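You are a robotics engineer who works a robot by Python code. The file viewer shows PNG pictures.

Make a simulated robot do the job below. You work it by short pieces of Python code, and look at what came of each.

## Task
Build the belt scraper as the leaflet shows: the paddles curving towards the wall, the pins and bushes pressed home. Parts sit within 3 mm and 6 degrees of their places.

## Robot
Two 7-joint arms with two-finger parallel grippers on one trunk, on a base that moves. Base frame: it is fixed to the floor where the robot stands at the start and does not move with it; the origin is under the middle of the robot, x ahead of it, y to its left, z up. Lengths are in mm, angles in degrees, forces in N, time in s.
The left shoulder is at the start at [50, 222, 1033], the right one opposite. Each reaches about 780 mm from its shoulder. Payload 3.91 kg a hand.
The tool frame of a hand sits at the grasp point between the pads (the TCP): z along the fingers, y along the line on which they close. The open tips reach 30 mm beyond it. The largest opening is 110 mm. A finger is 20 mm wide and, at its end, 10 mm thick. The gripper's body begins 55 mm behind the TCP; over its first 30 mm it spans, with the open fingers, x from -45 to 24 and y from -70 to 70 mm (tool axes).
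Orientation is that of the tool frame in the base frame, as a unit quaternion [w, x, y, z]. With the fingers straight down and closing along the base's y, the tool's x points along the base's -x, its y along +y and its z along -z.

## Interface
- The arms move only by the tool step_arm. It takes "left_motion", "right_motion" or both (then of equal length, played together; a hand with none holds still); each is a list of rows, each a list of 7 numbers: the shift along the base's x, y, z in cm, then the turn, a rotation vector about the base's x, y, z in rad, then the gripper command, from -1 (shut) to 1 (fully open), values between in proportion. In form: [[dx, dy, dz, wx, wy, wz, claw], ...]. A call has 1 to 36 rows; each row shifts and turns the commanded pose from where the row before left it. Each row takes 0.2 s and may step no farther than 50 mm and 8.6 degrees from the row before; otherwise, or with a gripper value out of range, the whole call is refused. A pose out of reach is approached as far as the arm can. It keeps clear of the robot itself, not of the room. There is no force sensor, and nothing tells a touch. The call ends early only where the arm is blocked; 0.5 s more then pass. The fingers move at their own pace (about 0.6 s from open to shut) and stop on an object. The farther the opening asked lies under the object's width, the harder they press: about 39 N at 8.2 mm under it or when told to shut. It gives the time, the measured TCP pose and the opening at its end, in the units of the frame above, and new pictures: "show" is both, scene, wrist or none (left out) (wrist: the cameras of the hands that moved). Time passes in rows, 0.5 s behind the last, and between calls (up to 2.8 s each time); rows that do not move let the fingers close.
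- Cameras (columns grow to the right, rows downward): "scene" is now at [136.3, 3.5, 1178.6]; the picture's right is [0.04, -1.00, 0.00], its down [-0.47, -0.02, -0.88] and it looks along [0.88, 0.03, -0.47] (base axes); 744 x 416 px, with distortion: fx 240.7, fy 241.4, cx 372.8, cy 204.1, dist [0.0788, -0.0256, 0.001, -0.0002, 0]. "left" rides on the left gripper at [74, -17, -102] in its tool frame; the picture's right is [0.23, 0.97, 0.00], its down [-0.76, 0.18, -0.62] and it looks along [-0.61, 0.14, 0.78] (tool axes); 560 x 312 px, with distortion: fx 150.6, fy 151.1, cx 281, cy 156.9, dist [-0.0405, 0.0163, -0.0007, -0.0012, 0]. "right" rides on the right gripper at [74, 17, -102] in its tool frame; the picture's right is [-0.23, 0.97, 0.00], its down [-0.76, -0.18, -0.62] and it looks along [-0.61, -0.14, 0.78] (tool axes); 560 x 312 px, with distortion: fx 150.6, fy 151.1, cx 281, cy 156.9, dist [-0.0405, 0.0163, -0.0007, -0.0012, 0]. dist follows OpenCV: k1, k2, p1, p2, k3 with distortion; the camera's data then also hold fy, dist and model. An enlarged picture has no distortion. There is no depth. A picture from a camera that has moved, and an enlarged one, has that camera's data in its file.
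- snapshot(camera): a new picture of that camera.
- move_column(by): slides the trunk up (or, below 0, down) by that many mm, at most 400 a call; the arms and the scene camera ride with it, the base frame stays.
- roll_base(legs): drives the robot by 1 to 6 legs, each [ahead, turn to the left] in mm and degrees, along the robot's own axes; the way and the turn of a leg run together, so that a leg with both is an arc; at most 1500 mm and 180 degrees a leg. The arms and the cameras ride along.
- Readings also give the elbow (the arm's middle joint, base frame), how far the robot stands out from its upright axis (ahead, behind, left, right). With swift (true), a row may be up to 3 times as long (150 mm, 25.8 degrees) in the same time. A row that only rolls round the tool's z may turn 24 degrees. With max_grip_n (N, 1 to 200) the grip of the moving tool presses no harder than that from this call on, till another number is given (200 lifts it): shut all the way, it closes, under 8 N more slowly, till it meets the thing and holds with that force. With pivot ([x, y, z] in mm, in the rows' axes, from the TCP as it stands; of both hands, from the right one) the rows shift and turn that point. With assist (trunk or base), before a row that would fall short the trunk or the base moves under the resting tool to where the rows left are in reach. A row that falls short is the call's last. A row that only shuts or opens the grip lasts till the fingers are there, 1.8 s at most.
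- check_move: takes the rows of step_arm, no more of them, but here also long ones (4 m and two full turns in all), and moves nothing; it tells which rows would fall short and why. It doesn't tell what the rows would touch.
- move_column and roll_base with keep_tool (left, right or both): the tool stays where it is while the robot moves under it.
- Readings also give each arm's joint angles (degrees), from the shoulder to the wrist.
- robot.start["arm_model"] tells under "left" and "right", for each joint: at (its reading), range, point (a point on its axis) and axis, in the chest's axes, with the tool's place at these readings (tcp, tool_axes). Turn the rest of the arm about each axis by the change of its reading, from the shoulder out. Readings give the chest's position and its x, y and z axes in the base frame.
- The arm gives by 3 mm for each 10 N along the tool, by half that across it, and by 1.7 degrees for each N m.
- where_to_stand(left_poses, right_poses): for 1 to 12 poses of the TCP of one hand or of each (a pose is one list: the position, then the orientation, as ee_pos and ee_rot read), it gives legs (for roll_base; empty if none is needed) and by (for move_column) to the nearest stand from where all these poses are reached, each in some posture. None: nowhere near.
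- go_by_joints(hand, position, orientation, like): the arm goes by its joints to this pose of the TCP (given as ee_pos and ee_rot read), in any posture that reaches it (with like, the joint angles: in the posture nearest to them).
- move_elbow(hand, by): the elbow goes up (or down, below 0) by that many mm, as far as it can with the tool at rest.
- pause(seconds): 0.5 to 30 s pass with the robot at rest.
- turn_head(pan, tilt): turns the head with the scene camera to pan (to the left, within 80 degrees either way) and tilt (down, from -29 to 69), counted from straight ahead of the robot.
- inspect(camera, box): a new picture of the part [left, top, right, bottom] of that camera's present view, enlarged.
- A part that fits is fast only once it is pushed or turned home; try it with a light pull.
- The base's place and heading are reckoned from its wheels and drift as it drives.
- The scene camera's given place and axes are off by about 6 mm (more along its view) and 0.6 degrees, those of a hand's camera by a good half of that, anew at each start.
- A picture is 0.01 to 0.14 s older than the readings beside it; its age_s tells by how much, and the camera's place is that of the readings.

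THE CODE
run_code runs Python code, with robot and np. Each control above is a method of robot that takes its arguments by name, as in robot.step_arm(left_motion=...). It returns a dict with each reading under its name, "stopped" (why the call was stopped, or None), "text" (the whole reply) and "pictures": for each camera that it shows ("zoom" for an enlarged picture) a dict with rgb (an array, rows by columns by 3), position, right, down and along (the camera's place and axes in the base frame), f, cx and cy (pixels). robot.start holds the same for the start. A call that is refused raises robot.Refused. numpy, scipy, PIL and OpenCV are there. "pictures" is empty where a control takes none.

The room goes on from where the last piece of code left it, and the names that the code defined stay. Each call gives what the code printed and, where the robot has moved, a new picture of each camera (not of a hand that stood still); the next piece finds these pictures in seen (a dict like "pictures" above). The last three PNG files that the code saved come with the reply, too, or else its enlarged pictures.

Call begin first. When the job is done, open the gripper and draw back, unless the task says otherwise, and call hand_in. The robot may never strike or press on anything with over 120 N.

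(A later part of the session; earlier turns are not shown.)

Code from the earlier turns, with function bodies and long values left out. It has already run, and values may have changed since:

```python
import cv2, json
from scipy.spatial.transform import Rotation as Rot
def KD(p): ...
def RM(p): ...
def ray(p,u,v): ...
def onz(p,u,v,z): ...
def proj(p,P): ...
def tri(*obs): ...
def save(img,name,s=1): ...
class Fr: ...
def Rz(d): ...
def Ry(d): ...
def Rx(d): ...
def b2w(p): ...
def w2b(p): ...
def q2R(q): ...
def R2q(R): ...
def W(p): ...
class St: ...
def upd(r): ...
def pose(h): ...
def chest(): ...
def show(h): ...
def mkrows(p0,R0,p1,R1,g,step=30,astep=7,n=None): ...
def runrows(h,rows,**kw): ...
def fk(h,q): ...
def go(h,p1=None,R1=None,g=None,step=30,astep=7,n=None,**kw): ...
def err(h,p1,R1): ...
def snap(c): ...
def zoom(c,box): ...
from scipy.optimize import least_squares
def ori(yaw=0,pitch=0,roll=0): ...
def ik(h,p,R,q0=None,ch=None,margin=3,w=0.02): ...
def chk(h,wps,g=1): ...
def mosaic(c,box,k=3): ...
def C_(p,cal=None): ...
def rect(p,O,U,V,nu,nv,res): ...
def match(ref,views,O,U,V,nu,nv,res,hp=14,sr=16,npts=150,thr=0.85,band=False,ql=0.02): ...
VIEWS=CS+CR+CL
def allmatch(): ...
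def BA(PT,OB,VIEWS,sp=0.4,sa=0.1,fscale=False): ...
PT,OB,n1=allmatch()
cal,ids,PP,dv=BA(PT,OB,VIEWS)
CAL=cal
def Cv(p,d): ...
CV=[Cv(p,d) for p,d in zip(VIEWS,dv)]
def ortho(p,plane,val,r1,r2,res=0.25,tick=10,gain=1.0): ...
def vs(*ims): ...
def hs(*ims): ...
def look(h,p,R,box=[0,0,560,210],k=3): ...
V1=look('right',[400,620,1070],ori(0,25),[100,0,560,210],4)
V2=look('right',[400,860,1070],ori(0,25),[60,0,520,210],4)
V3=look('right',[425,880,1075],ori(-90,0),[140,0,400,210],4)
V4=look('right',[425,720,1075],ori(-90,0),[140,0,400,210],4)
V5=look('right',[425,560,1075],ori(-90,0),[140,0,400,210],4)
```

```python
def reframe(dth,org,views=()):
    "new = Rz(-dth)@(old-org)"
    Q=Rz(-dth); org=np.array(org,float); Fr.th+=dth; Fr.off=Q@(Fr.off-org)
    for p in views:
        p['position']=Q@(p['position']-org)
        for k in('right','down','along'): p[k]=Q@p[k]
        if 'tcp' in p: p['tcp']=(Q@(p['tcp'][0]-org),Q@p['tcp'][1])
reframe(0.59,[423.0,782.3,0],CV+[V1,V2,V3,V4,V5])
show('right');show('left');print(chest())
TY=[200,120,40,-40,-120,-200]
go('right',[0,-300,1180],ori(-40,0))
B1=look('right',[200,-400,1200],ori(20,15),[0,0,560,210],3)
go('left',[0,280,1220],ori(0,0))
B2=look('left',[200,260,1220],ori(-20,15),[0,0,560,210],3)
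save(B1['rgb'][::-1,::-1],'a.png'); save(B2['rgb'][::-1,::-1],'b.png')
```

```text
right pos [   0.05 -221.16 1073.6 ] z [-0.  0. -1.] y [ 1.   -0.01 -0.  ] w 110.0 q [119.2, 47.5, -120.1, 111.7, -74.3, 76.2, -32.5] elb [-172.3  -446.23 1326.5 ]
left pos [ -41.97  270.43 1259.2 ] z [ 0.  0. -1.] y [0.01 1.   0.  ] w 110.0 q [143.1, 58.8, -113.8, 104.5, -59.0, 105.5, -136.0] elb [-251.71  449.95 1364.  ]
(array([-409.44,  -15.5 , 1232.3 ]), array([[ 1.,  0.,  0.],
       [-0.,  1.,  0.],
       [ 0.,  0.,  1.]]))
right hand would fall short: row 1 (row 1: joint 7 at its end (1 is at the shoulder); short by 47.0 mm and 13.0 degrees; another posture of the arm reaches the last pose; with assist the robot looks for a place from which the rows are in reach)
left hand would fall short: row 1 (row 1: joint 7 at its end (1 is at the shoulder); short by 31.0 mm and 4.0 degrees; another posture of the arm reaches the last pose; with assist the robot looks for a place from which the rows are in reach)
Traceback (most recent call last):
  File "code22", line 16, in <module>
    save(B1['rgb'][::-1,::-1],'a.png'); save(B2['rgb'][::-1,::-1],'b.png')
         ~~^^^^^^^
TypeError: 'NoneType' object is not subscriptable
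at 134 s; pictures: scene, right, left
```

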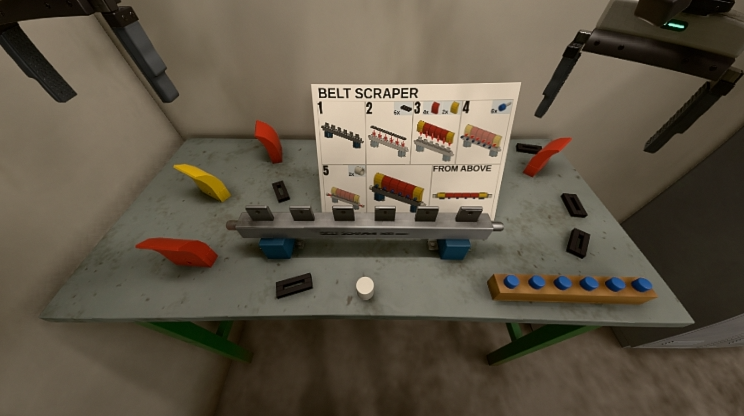

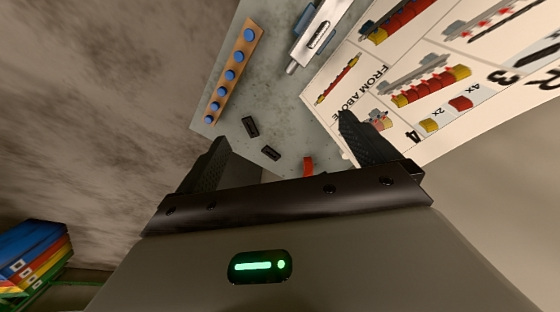

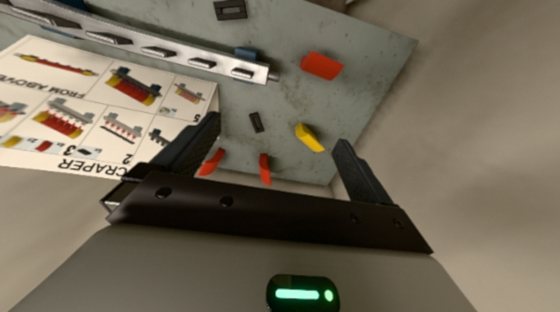

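```python
B1=look('right',[230,-420,1200],ori(-10,20),[0,0,560,210],3)
B2=look('left',[230,240,1220],ori(0,20),[0,0,560,210],3)
B3=look('right',[300,-200,1290],ori(0,45),[0,0,560,210],3)
for B,n in((B1,'a'),(B2,'b'),(B3,'c')):
    if B is not None: save(B['rgb'][::-1,::-1],n+'.png')
show('right');show('left')
```

```text
right pos [ 300.18 -202.6  1292.1 ] z [ 0.71 -0.   -0.7 ] y [0. 1. 0.] w 110.0 q [115.6, 16.3, -105.7, 42.6, -87.5, 61.9, -151.7] elb [ -93.88 -303.96 1355.4 ]
left pos [ 233.7   238.26 1217.8 ] z [ 0.34  0.   -0.94] y [-0.  1.  0.] w 110.0 q [115.6, 24.7, -112.4, 46.5, -72.4, 79.5, -160.7] elb [-104.87  314.68 1347.7 ]
at 142 s; pictures: scene, right, left, a.png, b.png, c.png
```

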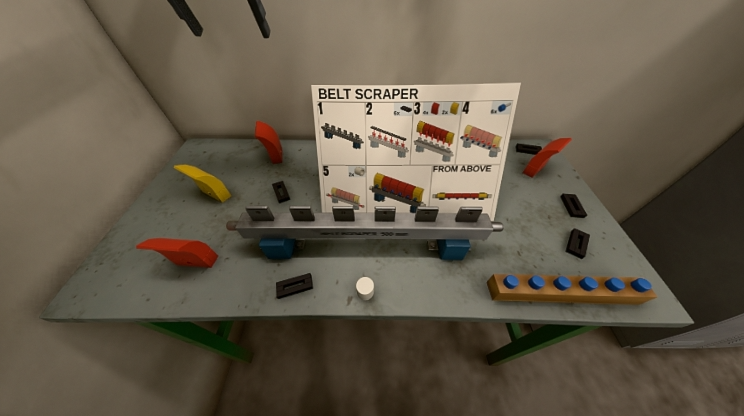

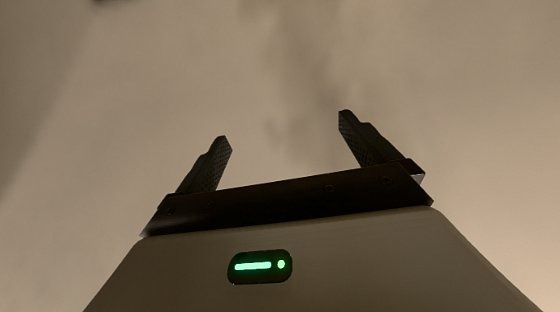

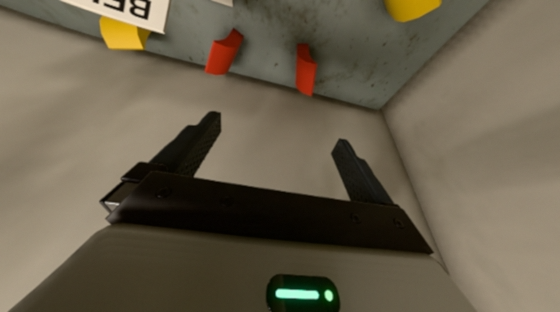

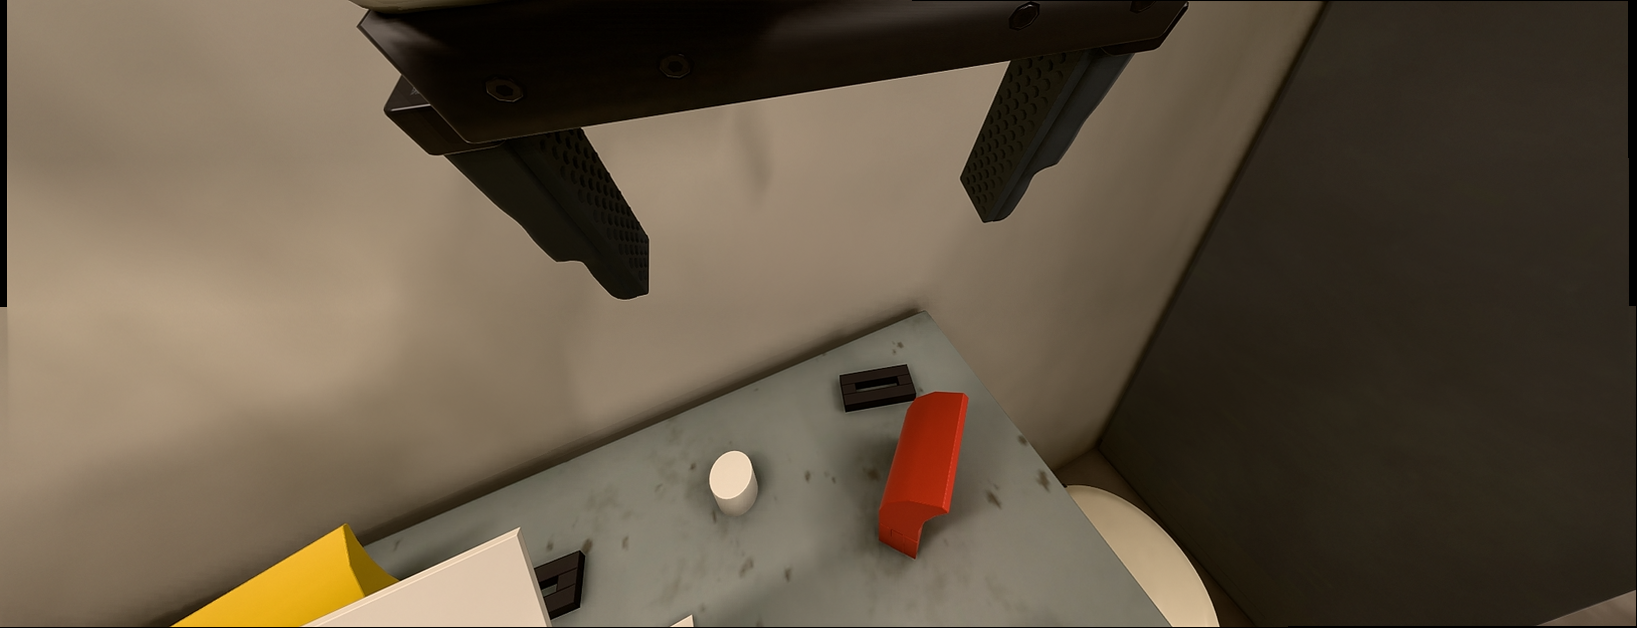

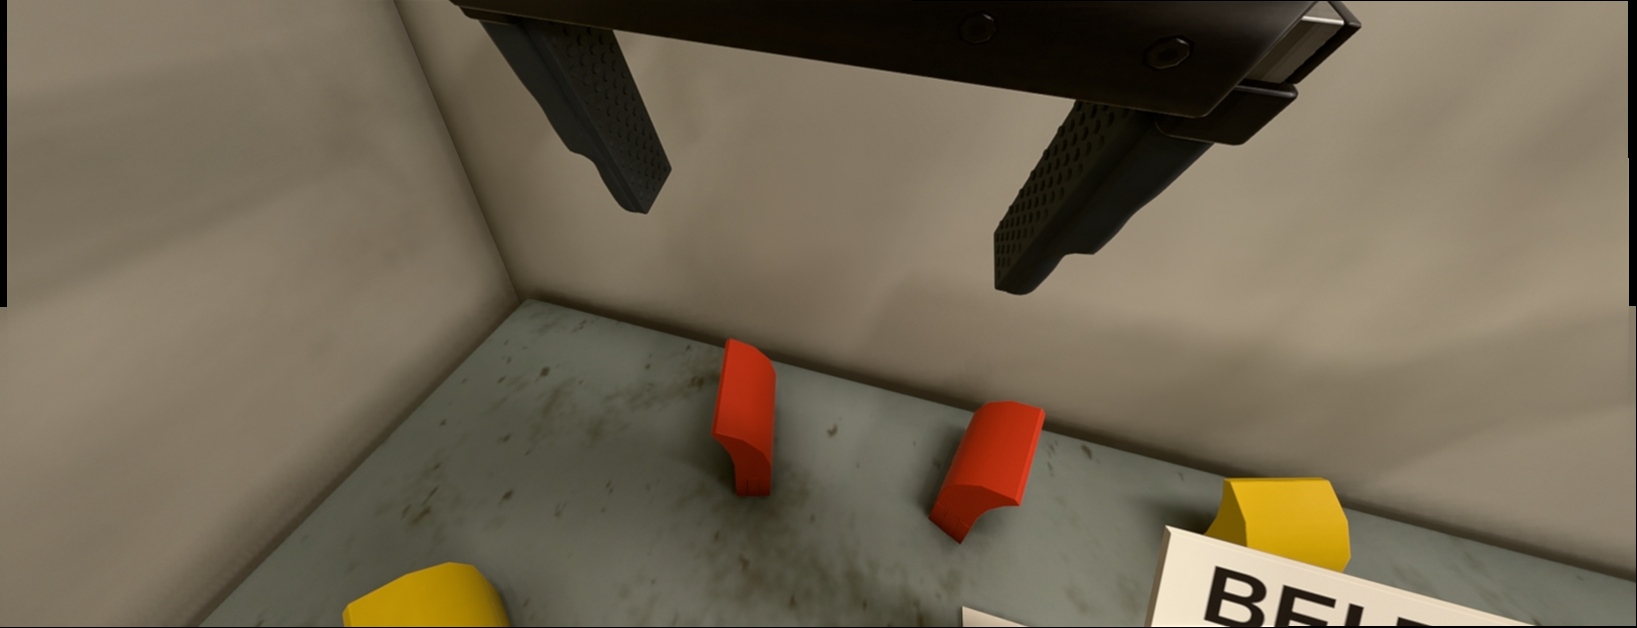

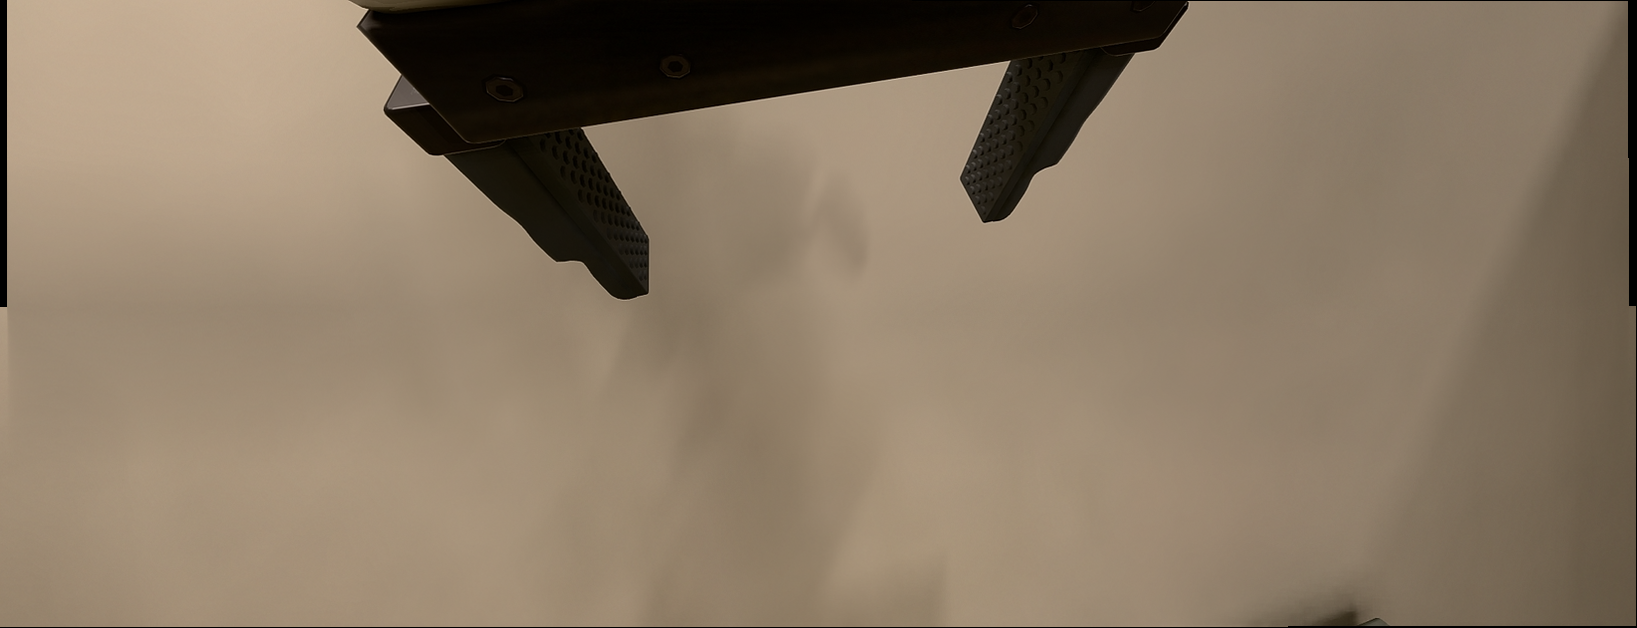

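```python
def fl(B,u,v): return B['rgb'].shape[1]-1-u,B['rgb'].shape[0]-1-v
for n,(u,v,z) in dict(padE=(877,384,863),bush2=(733,475,880),red3a=(880,540,851),red3b=(916,558,851),padF=(584,551,863),foot=(692,615,853),back=(927,311,851),back2=(370,545,851),leaf=(520,529,1117)).items(): print(n,onz(B1,*fl(B1,u,v),z))
for n,(u,v,z) in dict(red2a=(737,495,851),red2b=(770,495,851),red4a=(929,519,851),red4b=(962,543,851),foot=(963,607,853),corner=(527,298,851),leaf=(1166,526,1117)).items(): print(n,onz(B2,*fl(B2,u,v),z))
print('yel top',tri((B1,*fl(B1,345,524)),(B2,*fl(B2,1328,478))))
go('right',[150,-350,1250],ori(-20,10))
B4=look('right',[230,-150,1230],ori(-90,0),[0,0,560,210],3)
B5=look('left',[230,60,1230],ori(90,0),[0,0,560,210],3)
for B,n in((B4,'a'),(B5,'b')):
    if B is not None: save(B['rgb'][::-1,::-1],n+'.png')
show('right');show('left')
```

```text
padE [ 346.75 -501.52  863.  ]
bush2 [ 319.85 -357.32  880.  ]
red3a [ 245.31 -448.12  851.  ]
red3b [ 225.74 -466.96  851.  ]
padF [ 324.59 -241.35  863.  ]
foot [ 260.54 -309.89  853.  ]
back [ 404.9  -598.03  851.  ]
back2 [405.12 -74.66 851.  ]
leaf [ 218.93 -311.56 1117.  ]
red2a [284.51 289.78 851.  ]
red2b [291.28 263.42 851.  ]
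red4a [307.6  132.67 851.  ]
red4b [298.16 106.73 851.  ]
foot [259.81 108.57 853.  ]
corner [406.76 596.31 851.  ]
leaf [ 218.22  111.2  1117.  ]
yel top (array([ 361.75, -127.77,  951.78]), [1.3, 1.3])
right hand would fall short: row 1 (row 1: joint 4 at its end (1 is at the shoulder); short by 74.0 mm and 25.0 degrees; no clear posture reaches the last pose from here; it does with the base 100.0 mm ahead and 0.0 to the left; it does with the tool turned by [-19.0, -24.0, 0.0] degrees about the base axes; with assist the robot looks for a place from which the rows are in reach)
left hand would fall short: row 1 (row 1: the arm is stretched; short by 95.0 mm and 49.0 degrees; no clear posture reaches the last pose from here; it does with the base 100.0 mm ahead and 0.0 to the left; it does with the tool turned by [-18.0, -24.0, 0.0] degrees about the base axes; with assist the robot looks for a place from which the rows are in reach)
right pos [ 150.66 -347.76 1247.6 ] z [ 0.17 -0.06 -0.98] y [0.34 0.94 0.  ] w 110.0 q [122.8, 38.2, -110.4, 58.9, -74.8, 95.7, -143.0] elb [-150.37 -410.31 1358.7 ]
left pos [ 233.81  238.61 1217.6 ] z [ 0.34  0.   -0.94] y [-0.  1.  0.] w 110.0 q [115.7, 24.6, -112.4, 46.1, -72.3, 79.7, -160.8] elb [-106.08  311.2  1346.7 ]
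at 144 s; pictures: scene, right
```

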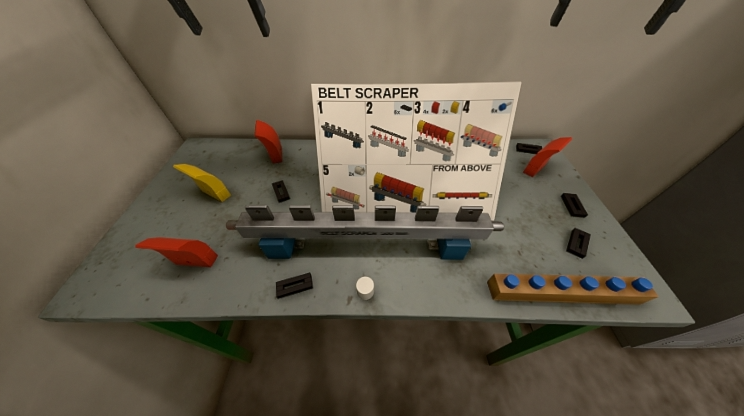

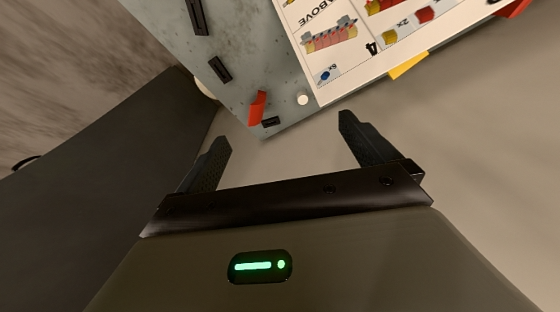

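```python
go('right',[-20,-330,1250],ori(-20,0))
go('left',[0,250,1220],ori(0,0))
P1=look('left',[-50,150,1060],ori(0,0),[100,0,460,160],4)
P2=look('left',[-10,280,1080],ori(80,0),[100,0,560,200],4)
P3=look('left',[60,380,1090],ori(10,10),[100,0,460,200],4)
save(ortho(P1,'z',863,[90,190],[-130,-40],0.15,gain=1.8),'a.png'); save(P2['rgb'][::-1,::-1],'b.png'); save(P3['rgb'][::-1,::-1],'c.png')
show('left')
```

```text
left pos [  59.28  376.98 1088.6 ] z [ 0.17  0.03 -0.98] y [-0.17  0.98 -0.  ] w 110.0 q [121.5, 67.8, -122.1, 96.1, -84.7, 78.1, -144.5] elb [-244.24  475.96 1293.9 ]
at 157 s; pictures: scene, right, left, a.png, b.png, c.png
```

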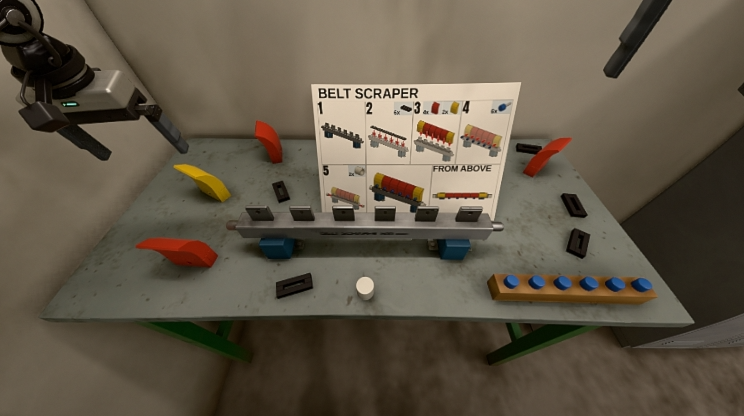

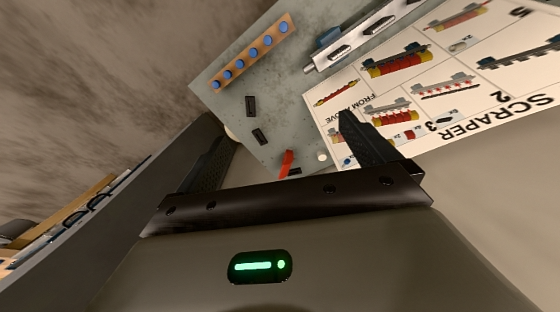

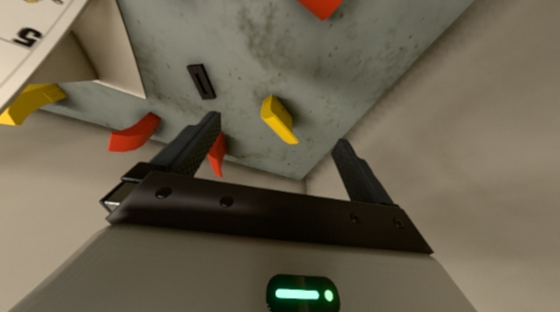

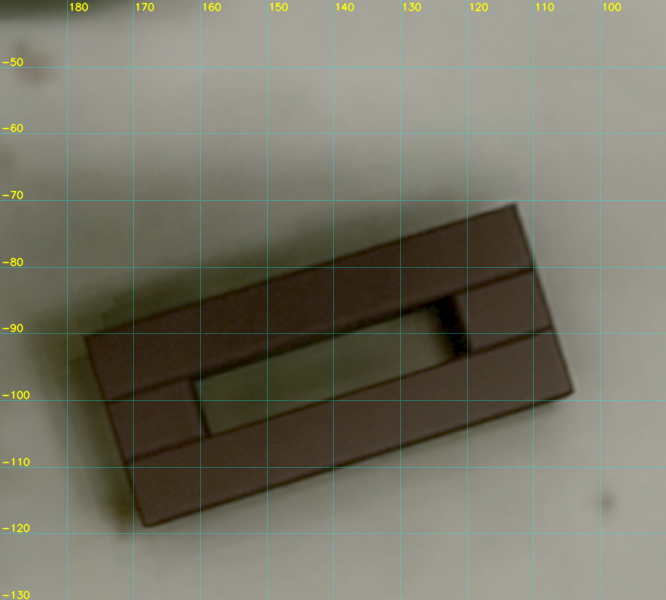

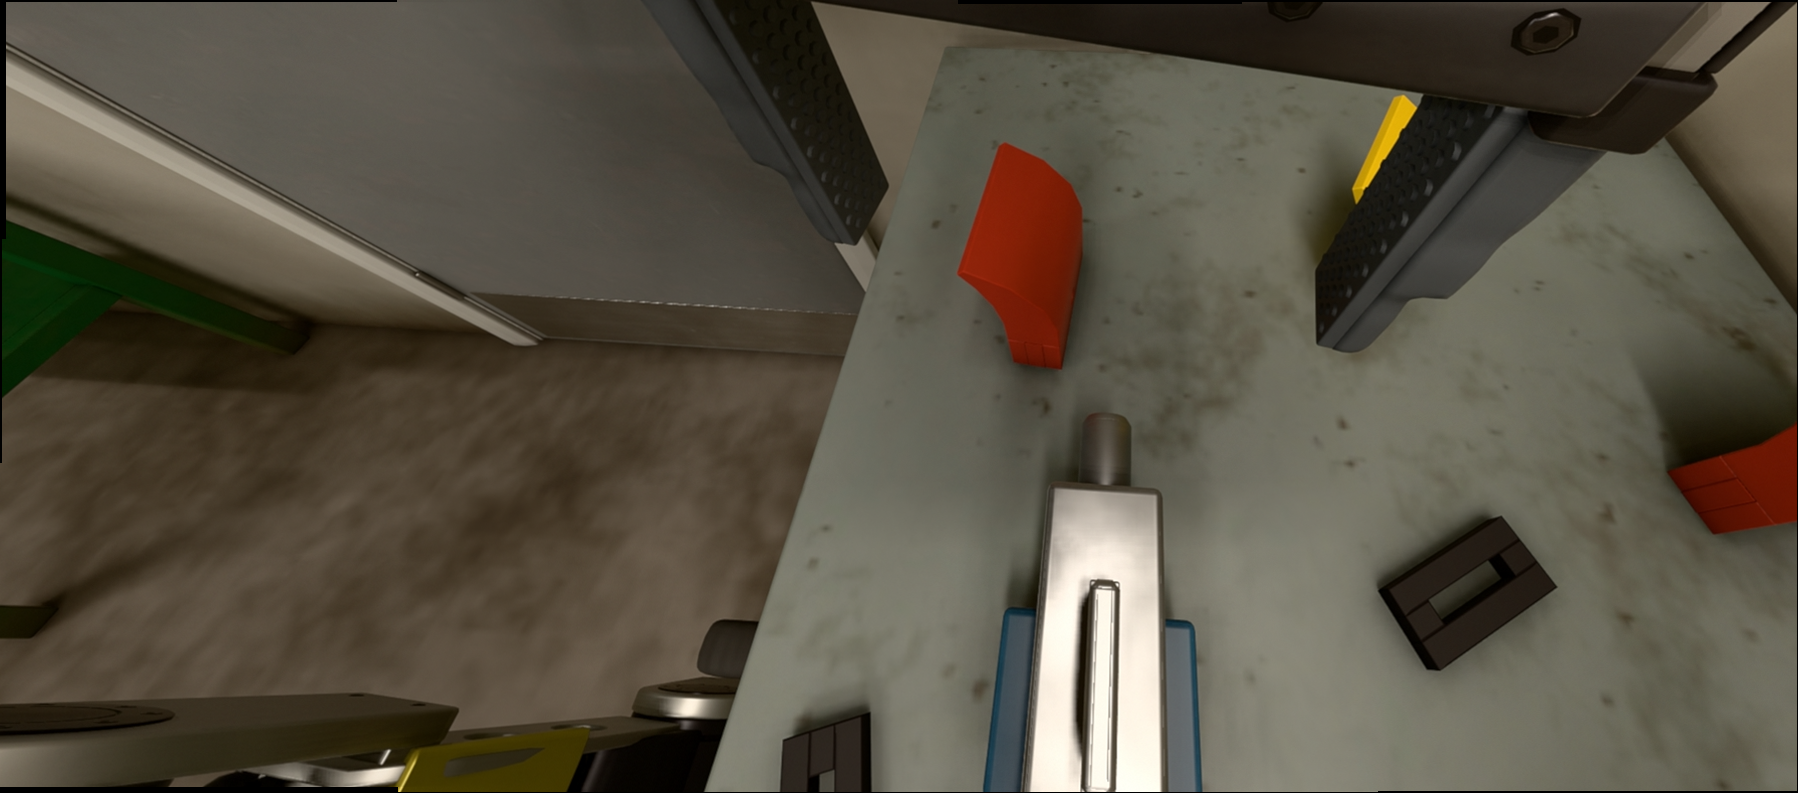

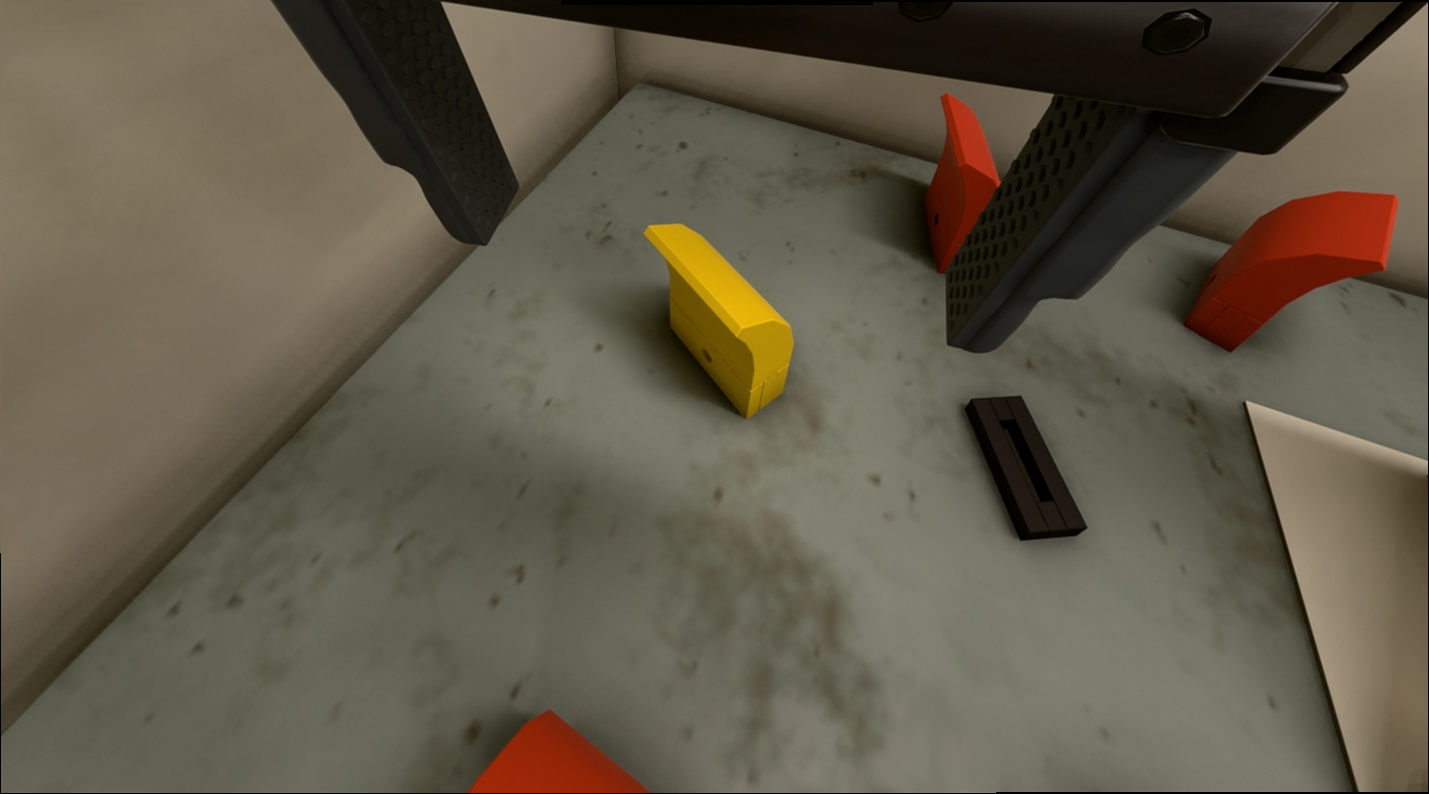

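```python
PPn=(PP-[423.0,782.3,0])@Rz(-0.59).T
Lp=PPn[ids<n1]
for i in range(4):
    c0=Lp.mean(0); n_=np.linalg.svd(Lp-c0)[2][2]; d=(Lp-c0)@n_; Lp=Lp[np.abs(d)<max(0.3,2.5*d.std())]
print(c0,n_,d.std(),len(Lp))
if n_[0]>0:n_=-n_
Ul=np.cross([0,0,1.],n_);Ul/=np.linalg.norm(Ul); Vl=np.cross(Ul,n_); print(Ul,Vl)
Ol=c0+Ul*((c0[1]-112)/1)+Vl*((1117-c0[2])/Vl[2])
ZT=850.8
PL={'leaf':(Ol,Ul,Vl,850,610,0.5),'table':(np.array([-150,600,ZT]),np.array([0,-1.,0]),np.array([1.,0,0]),1600,740,0.75)}
def band(p,k):
    im=rect(p,*PL[k]); g=cv2.cvtColor(im,cv2.COLOR_RGB2GRAY).astype(np.float32); valid=g>3
    g=np.log(cv2.GaussianBlur(g,(0,0),1.3)+10); b=g-cv2.GaussianBlur(g,(0,0),9)
    if k=='table':
        im=im.astype(np.float32)+5; ok=(np.abs(np.log(im[...,0]/im[...,1]))<0.14)&(np.abs(np.log(im[...,2]/im[...,1])+0.15)<0.25)&(im[...,1]>45)&(np.abs(b)<0.45)
        valid&=ok
    else: valid&=cv2.GaussianBlur(g,(0,0),12)>np.log(50)
    return b,cv2.erode(valid.astype(np.uint8),np.ones((11,11),np.uint8))>0
import warnings; warnings.filterwarnings('ignore')
REF={}
for k in PL:
    st=[]
    for p in CV:
        b,v=band(p,k); b[~v]=np.nan; st.append(b)
    st=np.array(st); m=np.nanmedian(st,0); cnt=np.isfinite(st).sum(0); m[cnt<3]=0; m=np.nan_to_num(m).astype(np.float32)
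    mask=cv2.erode((cnt>=3).astype(np.uint8),np.ones((37,37),np.uint8)); mask[:45]=0;mask[-45:]=0;mask[:,:45]=0;mask[:,-45:]=0
    REF[k]=(m,cv2.goodFeaturesToTrack(m,300,0.002 if k=='table' else 0.02,16,mask=mask,blockSize=11)[:,0].astype(int))
def corr(p,sr=10,hp=18,keys=('leaf','table')):
    X=[];U=[]
    for k in keys:
        O,Uu,V,nu,nv,res=PL[k]; g0,pts=REF[k]; g,v=band(p,k)
        for x,y in pts:
            if not v[y-hp:y+hp+1,x-hp:x+hp+1].all() or min(x,y)<hp+sr or y+hp+sr>=nv or x+hp+sr>=nu: continue
            c=cv2.matchTemplate(g[y-hp-sr:y+hp+sr+1,x-hp-sr:x+hp+sr+1],g0[y-hp:y+hp+1,x-hp:x+hp+1],cv2.TM_CCOEFF_NORMED)
            j,i=np.unravel_index(c.argmax(),c.shape)
            if c[j,i]<0.8 or min(i,j)==0 or max(i,j)==2*sr: continue
            dx=(c[j,i-1]-c[j,i+1])/(2*(c[j,i-1]-2*c[j,i]+c[j,i+1])-1e-9); dy=(c[j-1,i]-c[j+1,i])/(2*(c[j-1,i]-2*c[j,i]+c[j+1,i])-1e-9)
            X.append(O+Uu*x*res+V*y*res); U.append(proj(p,O+Uu*(x+i-sr+dx)*res+V*(y+j-sr+dy)*res)[0])
    return np.array(X),np.array(U)
def moved(p,x):
    o=dict(p); Q=Rot.from_rotvec(np.radians(x[3:6])).as_matrix(); o['position']=p['position']+x[:3]
    for k in('right','down','along'): o[k]=Q@p[k]
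    if 'tcp' in p: o['tcp']=(o['position']+Q@(p['tcp'][0]-p['position']),Q@p['tcp'][1])
    return o
def locate(p,sig=(1,1,1,.15,.15,.15),sr=10,verbose=True):
    X,U=corr(p,sr)
    if len(X)<6: print('locate: few',len(X)); return p,np.zeros(6)
    s=p['f']/1200
    r=least_squares(lambda x:np.r_[((proj(moved(p,x),X)-U)/s).ravel(),x/np.array(sig)*0.7],np.zeros(6),loss='soft_l1',f_scale=1.0)
    e=np.linalg.norm(proj(moved(p,r.x),X)-U,axis=1); k=e<max(3*np.median(e),s); X=X[k];U=U[k]
    r=least_squares(lambda x:np.r_[((proj(moved(p,x),X)-U)/s).ravel(),x/np.array(sig)*0.7],r.x,loss='soft_l1',f_scale=1.5)
    o=moved(p,r.x)
    if verbose: print('locate n',len(X),'res',np.median(e).round(2),'cam',r.x,'tcp',(o['tcp'][0]-p['tcp'][0]) if 'tcp' in p else '')
    return o,r.x
for p in (V1,V2,V3,V4,V5,P1,P2,P3): locate(p)
save(vs(*[np.repeat(np.clip(128+REF[k][0]*(600 if k=='table' else 150),0,255)[...,None],3,2) for k in PL]),'a.png',0.7)
def tool2w(p,X): return p['tcp'][0]+np.array(X,float)@p['tcp'][1].T
for p in (V4,P2):
    print(p['cam'],proj(p,tool2w(p,[[10,55,30],[-10,55,30],[10,-55,30],[-10,-55,30]])))
print(fl(P2,1318,345),fl(P2,1316,270),fl(P2,855,243),fl(P2,888,185))
```

```text
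[ 155.1  -105.36 1006.87] [ 0.87  0.01 -0.5 ] 0.08120440802481318 139
[ 0.01 -1.    0.  ] [-0.5  -0.   -0.87]
locate n 78 res 0.13 cam [ 0.32  0.57  0.43 -0.01 -0.01  0.  ] tcp [0.33 0.57 0.45]
locate n 59 res 0.15 cam [ 0.02  1.65  0.25  0.05 -0.06  0.01] tcp [0.09 1.73 0.34]
locate n 10 res 0.27 cam [-0.24 -0.91 -0.32  0.06  0.04  0.08] tcp [-0.2  -0.82 -0.39]
locate n 15 res 0.26 cam [ 0.39  0.51  0.78  0.02 -0.07  0.06] tcp [0.58 0.53 0.74]
locate n 22 res 0.22 cam [-0.58  1.42 -0.85  0.04 -0.03 -0.05] tcp [-0.59  1.51 -0.91]
locate n 22 res 0.23 cam [-0.29  0.98 -0.69 -0.06  0.1  -0.07] tcp [-0.44  0.8  -0.83]
locate n 43 res 0.23 cam [-0.44  0.5  -0.16  0.05  0.01  0.07] tcp [-0.54  0.58 -0.1 ]
locate n 50 res 0.21 cam [-0.56  0.01  0.1  -0.03  0.01  0.05] tcp [-0.61  0.04  0.06]
right [[794.99 448.19]
 [794.17 523.95]
 [352.14 541.65]
 [384.38 603.09]]
left [[936.88 542.17]
 [902.97 603.79]
 [487.64 444.34]
 [488.08 521.17]]
(479, 447) (481, 522) (942, 549) (909, 607)
at 157 s; pictures: a.png
```

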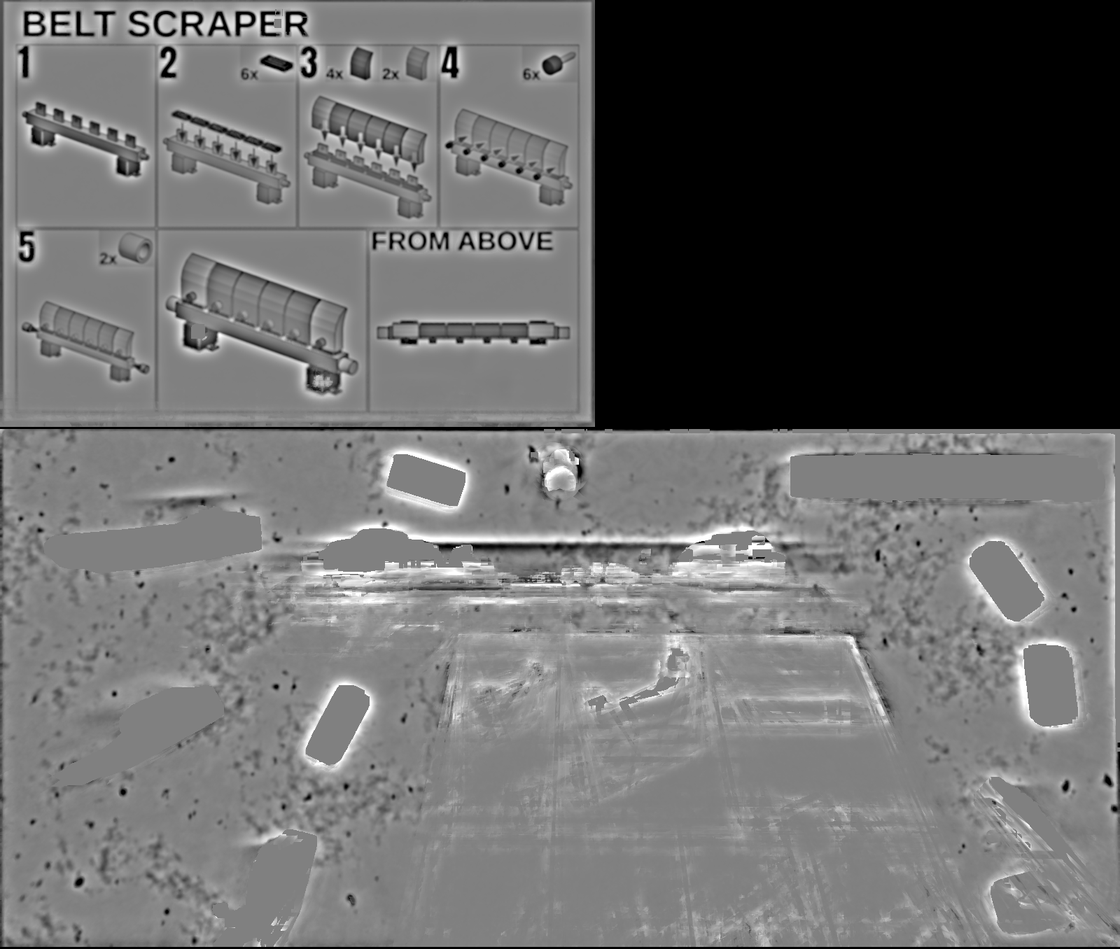

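```python
O,Uu,V,nu,nv,res=PL['table']; g0,pts=REF['table']; m=np.zeros(g0.shape,np.uint8)
yy,xx=np.mgrid[0:nv,0:nu]; Xw=-150+yy*res; Yw=600-xx*res
m[(Xw>-125)&(Xw<380)&(np.abs(Yw)<570)]=1; m[(Xw>-65)&(Yw<150)&(Yw>-330-0.3*np.maximum(Xw-100,0))]=0; m[(Xw>-65)&(Xw<80)&(np.abs(Yw)<270)]=0; m[(Xw<-60)&(np.abs(Yw)<45)]=0
m&=cv2.erode((g0!=0).astype(np.uint8),np.ones((55,55),np.uint8))
REF['table']=(g0,cv2.goodFeaturesToTrack(g0,400,0.002,14,mask=m,blockSize=11)[:,0].astype(int)); print(len(REF['table'][1]))
LV=[locate(p)[0] for p in (V1,V2,V3,V4,V5,P1,P2,P3)]
save(vs(ortho(LV[0],'a',-4,[-270,-10],[935,1005],0.2,gain=1.5),ortho(LV[1],'a',-4,[-10,250],[935,1005],0.2,gain=1.5),ortho(CV[0],'a',-4,[-260,260],[935,1005],0.4,20,gain=1.5)),'a.png')
save(vs(ortho(LV[6],'z',950.8,[60,300],[-30,30],0.2),ortho(LV[2],'z',950.8,[0,240],[-30,30],0.2),ortho(LV[3],'z',950.8,[-160,80],[-30,30],0.2),ortho(LV[4],'z',950.8,[-300,-60],[-30,30],0.2)),'b.png')
```

```text
400
locate n 151 res 0.14 cam [ 0.34  0.54  0.43 -0.   -0.01  0.  ] tcp [0.35 0.55 0.44]
locate n 98 res 0.17 cam [-0.05  1.61  0.17  0.04 -0.07  0.02] tcp [0.03 1.7  0.29]
locate n 16 res 0.51 cam [ 0.79 -1.13 -0.03  0.13  0.19 -0.05] tcp [ 0.39 -0.88 -0.15]
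locate n 21 res 0.22 cam [ 0.61  0.76  0.62 -0.04 -0.03  0.07] tcp [0.75 0.67 0.67]
locate n 71 res 0.22 cam [-0.51  1.5  -0.99  0.02 -0.03 -0.07] tcp [-0.55  1.56 -1.02]
locate n 24 res 0.25 cam [-0.4   1.   -0.72 -0.06  0.08 -0.07] tcp [-0.52  0.82 -0.85]
locate n 117 res 0.23 cam [-0.62  0.66 -0.02  0.02 -0.    0.05] tcp [-0.68  0.69  0.  ]
locate n 153 res 0.24 cam [-0.58  0.18  0.13 -0.05  0.01  0.05] tcp [-0.63  0.18  0.08]
at 157 s; pictures: a.png, b.png
```

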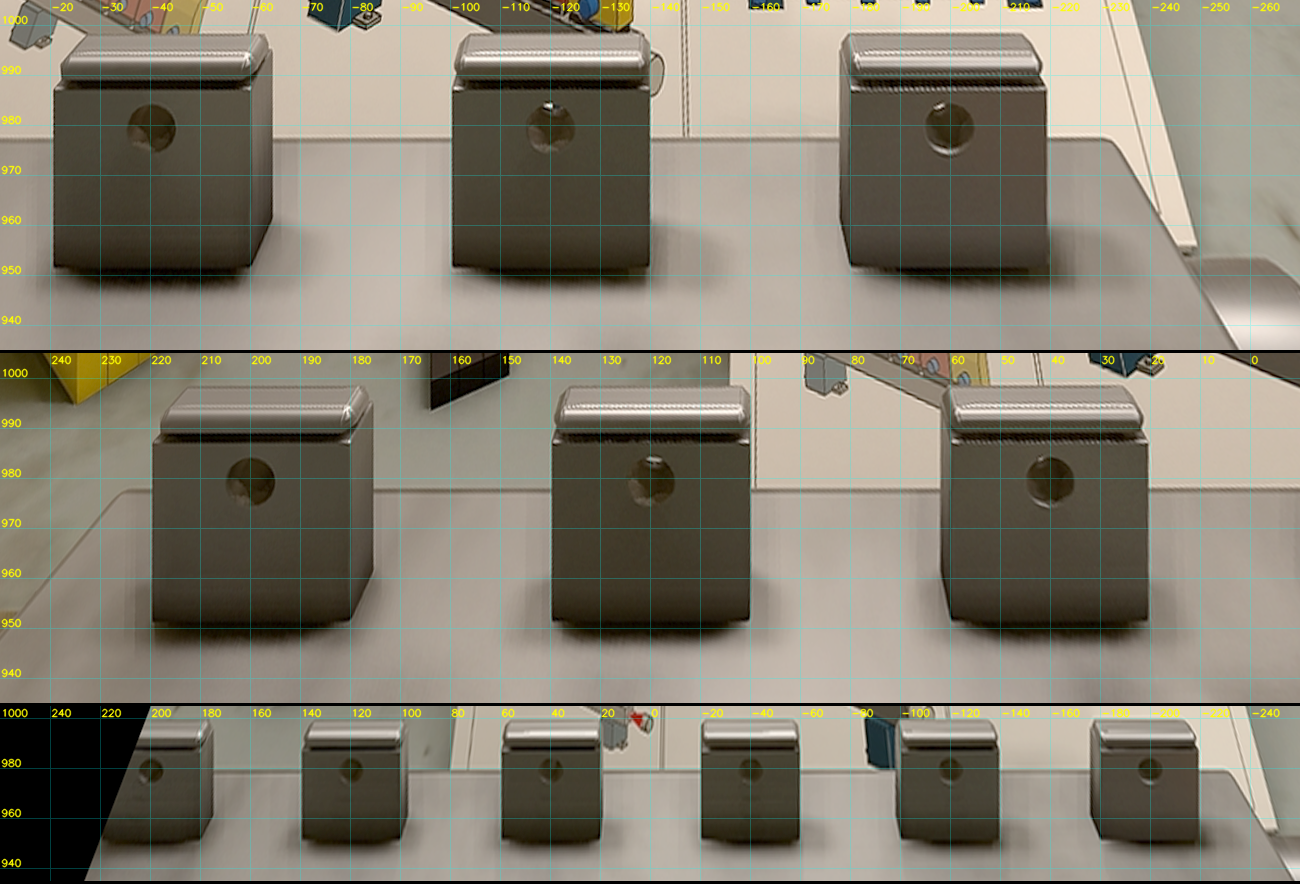

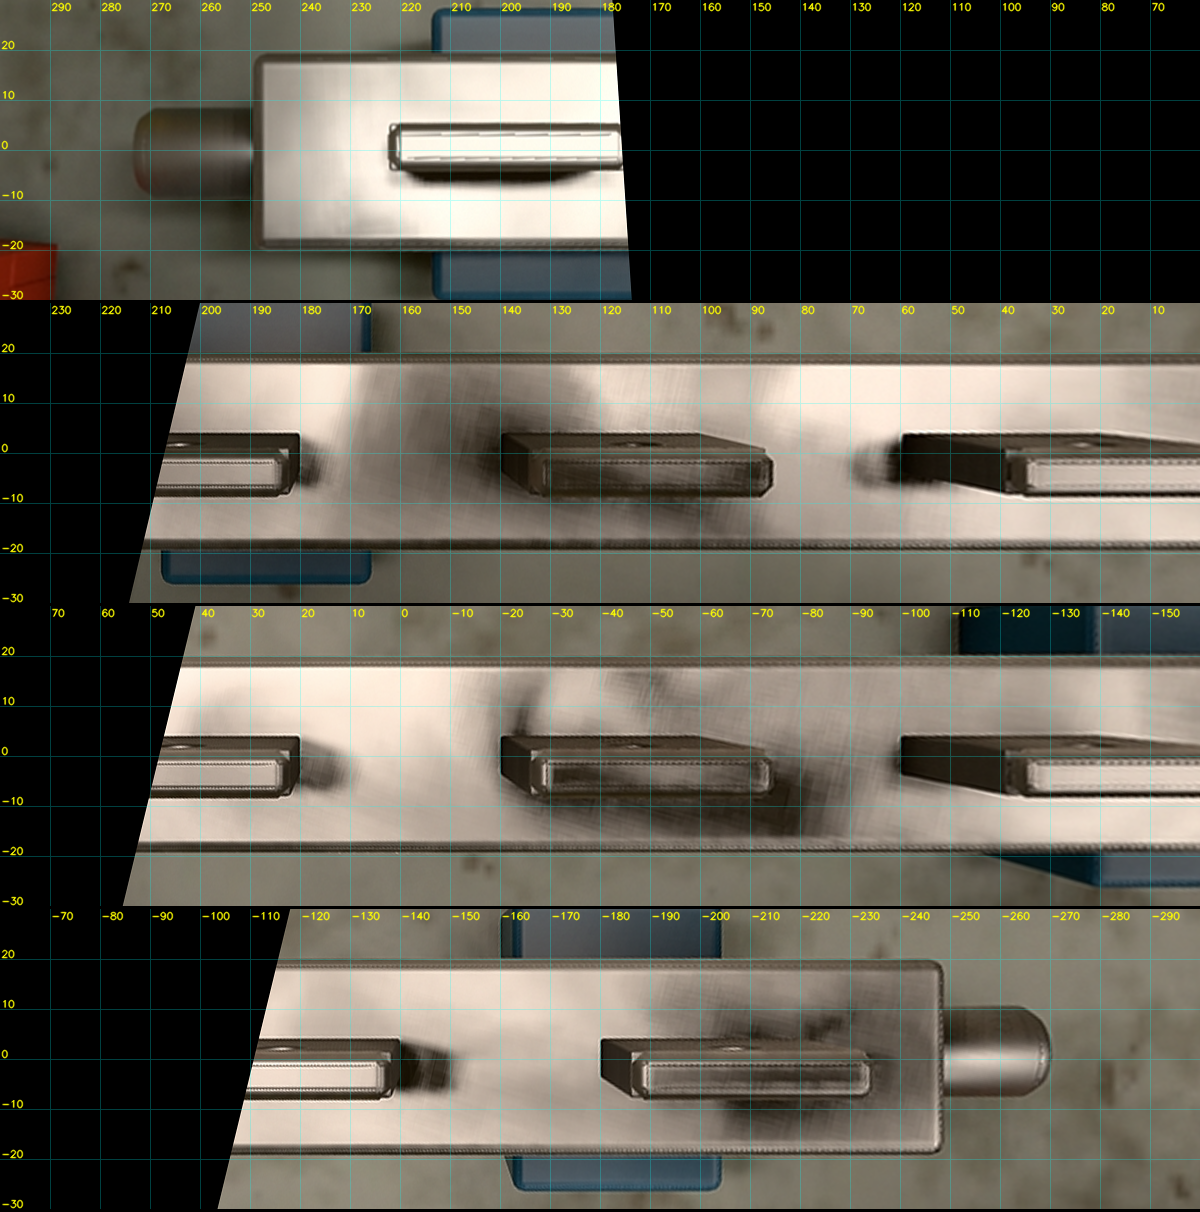

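```python
from scipy.ndimage import map_coordinates
def box(lo,hi):
    v=np.array([[x,y,z] for x in(lo[0],hi[0]) for y in(lo[1],hi[1]) for z in(lo[2],hi[2])],float)
    return v,[[0,1,3,2],[4,5,7,6],[0,1,5,4],[2,3,7,6],[0,2,6,4],[1,3,7,5]]
def join(*ms):
    V=[];F=[];n=0
    for v,f in ms: V.append(v);F+=[[i+n for i in q] for q in f];n+=len(v)
    return np.vstack(V),F
def xf(m,p,R): return m[0]@np.array(R).T+np.array(p,float),m[1]
def pp(p,P):
    Q=(np.atleast_2d(P)-p['position'])@RM(p); return Q[:,:2]/np.maximum(Q[:,2:],5)*p['f']+[p['cx'],p['cy']]
def rmask(p,m):
    M=np.zeros(p['rgb'].shape[:2],np.uint8); uv=np.clip(pp(p,m[0]),-2e4,2e4)
    for f in m[1]: cv2.fillPoly(M,[np.round(uv[f]*16).astype(np.int32)],1,shift=4)
    return M
def edges(m): return sorted({tuple(sorted((f[i],f[i-1]))) for f in m[1] for i in range(len(f))})
def handmesh(w,pad=1.5):
    a=w/2
    return join(box([-10-pad,a-pad,-60],[10+pad,a+11+pad,30+pad]),box([-10-pad,-a-11-pad,-60],[10+pad,-a+pad,30+pad]),box([-12-pad,a,-60],[12+pad,a+18,5]),box([-12-pad,-a-18,-60],[12+pad,-a,5]),box([-45,-72,-85],[26,72,-53]))
def sc_dark(im): return -np.log(im.max(2)+12)*100
def sc_red(im): return 200*(im[...,0]-im[...,1:].max(2))/(im.sum(2)+30)
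def sc_yel(im): return 300*(np.minimum(im[...,0],im[...,1]*1.3)-im[...,2])/(im.sum(2)+30)
def sc_sat(im): return 150*(im[...,0]-im[...,2])/(im[...,0]+im[...,2]+15)
def sc_blue(im): return 200*(im[...,2]-im[...,0])/(im.sum(2)+30)
def sc_white(im): return np.log(im.mean(2)+12)*100
def silpts(p,m,occ=None,sp=7):
    M=rmask(p,m); uv=pp(p,m[0]); H_,W_=M.shape; out=[]
    for i,j in edges(m):
        d=uv[j]-uv[i];L=np.linalg.norm(d)
        if L<2 or L>4000: continue
        n=np.array([d[1],-d[0]])/L; k=max(1,int(L/sp))
        for t in (np.arange(k)+.5)/k:
            P=m[0][i]*(1-t)+m[0][j]*t; c=pp(p,P)[0]
            if not(8<c[0]<W_-9 and 8<c[1]<H_-9): continue
            a=np.round(c+2*n).astype(int);b=np.round(c-2*n).astype(int); ma,mb=M[a[1],a[0]],M[b[1],b[0]]
            if ma==mb or (occ is not None and occ[int(c[1]),int(c[0])]): continue
            out.append((i,j,t,*(n if mb else -n)))
    return np.array(out)
def silfit(views,model,x0,sig,score,srs=(14,8,4,3),occ=None,thr=2.0,verbose=True):
    "model(x,view)->mesh in world"
    x0=np.array(x0,float); x=x0.copy(); sig=np.array(sig,float); S=[cv2.GaussianBlur(score(np.asarray(p['rgb']).astype(np.float32)),(0,0),1.0) for p in views]
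    OC=[]
    for p in views:
        ms=list(occ or [])
        if 'tcp' in p and 'w' in p: ms.append(xf(handmesh(p['w']),*p['tcp']))
        OC.append(rmask(p,join(*ms)) if ms else None)
    for sr in srs:
        D=[]
        for p,s,oc in zip(views,S,OC):
            m=model(x,p); e=silpts(p,m,oc)
            if len(e)==0: continue
            I,J,t,n=e[:,0].astype(int),e[:,1].astype(int),e[:,2:3],e[:,3:]; c=pp(p,m[0][I]*(1-t)+m[0][J]*t)
            ts=np.arange(-sr-1,sr+1.01,0.5); q=c[:,None]+ts[None,:,None]*n[:,None]
            v=map_coordinates(s,[q[...,1],q[...,0]],order=1,mode='nearest'); g=v[:,:-4]-v[:,4:]; k=g.argmax(1); gm=g.max(1); ok=(gm>thr)&(k>0)&(k<g.shape[1]-1)
            kk=np.clip(k,1,g.shape[1]-2); r_=np.arange(len(k)); a,b,cc=g[r_,kk-1],g[r_,kk],g[r_,kk+1]; off=ts[2:-2][kk]+0.5*(a-cc)/(2*(a-2*b+cc)-1e-9)
            D.append((p,I[ok],J[ok],t[ok],n[ok],(c+off[:,None]*n)[ok]))
        def res(x):
            o=[]
            for p,I,J,t,n,tg in D:
                m=model(x,p); o.append(((pp(p,m[0][I]*(1-t)+m[0][J]*t)-tg)*n).sum(1))
            return np.concatenate(o+[(x-x0)/sig*1.5])
        x=least_squares(res,x,loss='cauchy',f_scale=max(0.7,sr/4),x_scale=np.minimum(sig,1)).x
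    r=res(x)[:-len(x)]
    if verbose: print('fit',x,'n',len(r),'med',np.median(np.abs(r)).round(2),'inl',(np.abs(r)<1.5).mean().round(2))
    return x
def overlay(p,ms,crop=None,gain=1.5,size=520,margin=50,flip=True,sil=False):
    im=(255*(np.asarray(p['rgb'])/255.)**(1/gain)).astype(np.uint8); uv=pp(p,(crop if crop is not None else ms[0][0]))
    l,t=np.maximum(uv.min(0)-margin,0).astype(int); r,b=np.minimum(uv.max(0)+margin,[im.shape[1],im.shape[0]]).astype(int)
    s=size/max(r-l,b-t); im=cv2.resize(im[t:b,l:r],None,fx=s,fy=s,interpolation=cv2.INTER_CUBIC); ov=im.copy()
    for m,col in zip(ms,[(0,255,0),(0,255,255),(255,0,255),(255,255,0)]*5):
        uv=(pp(p,m[0])-[l,t]+0.5)*s-0.5
        for i,j in edges(m): cv2.line(ov,tuple(np.clip(uv[i]*16,-1e5,1e5).astype(int).tolist()),tuple(np.clip(uv[j]*16,-1e5,1e5).astype(int).tolist()),col,1,cv2.LINE_AA,4)
    im=cv2.addWeighted(ov,0.55,im,0.45,0)
    return im[::-1,::-1] if flip and p['cam']!='scene' else im
def padmesh(L=68,Wd=30,T=12,sl=41.2,sw=9.2):
    return join(box([-Wd/2,-L/2,0],[-sw/2,L/2,T]),box([sw/2,-L/2,0],[Wd/2,L/2,T]),box([-sw/2,-L/2,0],[sw/2,-sl/2,T]),box([-sw/2,sl/2,0],[sw/2,L/2,T]))
mA=lambda x,p: xf(padmesh(*x[3:]),[x[0],x[1],ZT],Rz(x[2]))
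x=silfit([LV[5],LV[6],CV[0],CV[14]],mA,[-94.8,140.6,17.4,68,30,12,41.2,9.2],[5,5,5,2,2,2,1,1],sc_dark,occ=[box([-20,-250,911],[20,250,951])])
a=hs(*[overlay(p,[mA(x,p)],size=400) for p in (LV[5],CV[0],CV[14])])
print(onz(LV[7],*fl(LV[7],1025,462),863),onz(LV[7],*fl(LV[7],995,398),863),onz(LV[7],*fl(LV[7],1053,530),863))
save(a,'a.png')
```

```text
fit [-95.51 141.46  17.27  68.12  30.03  12.27  41.14   9.29] n 289 med 0.19 inl 0.98
[161.01 235.24 863.  ] [192.15 251.76 863.  ] [132.12 222.07 863.  ]
at 157 s; pictures: a.png
```

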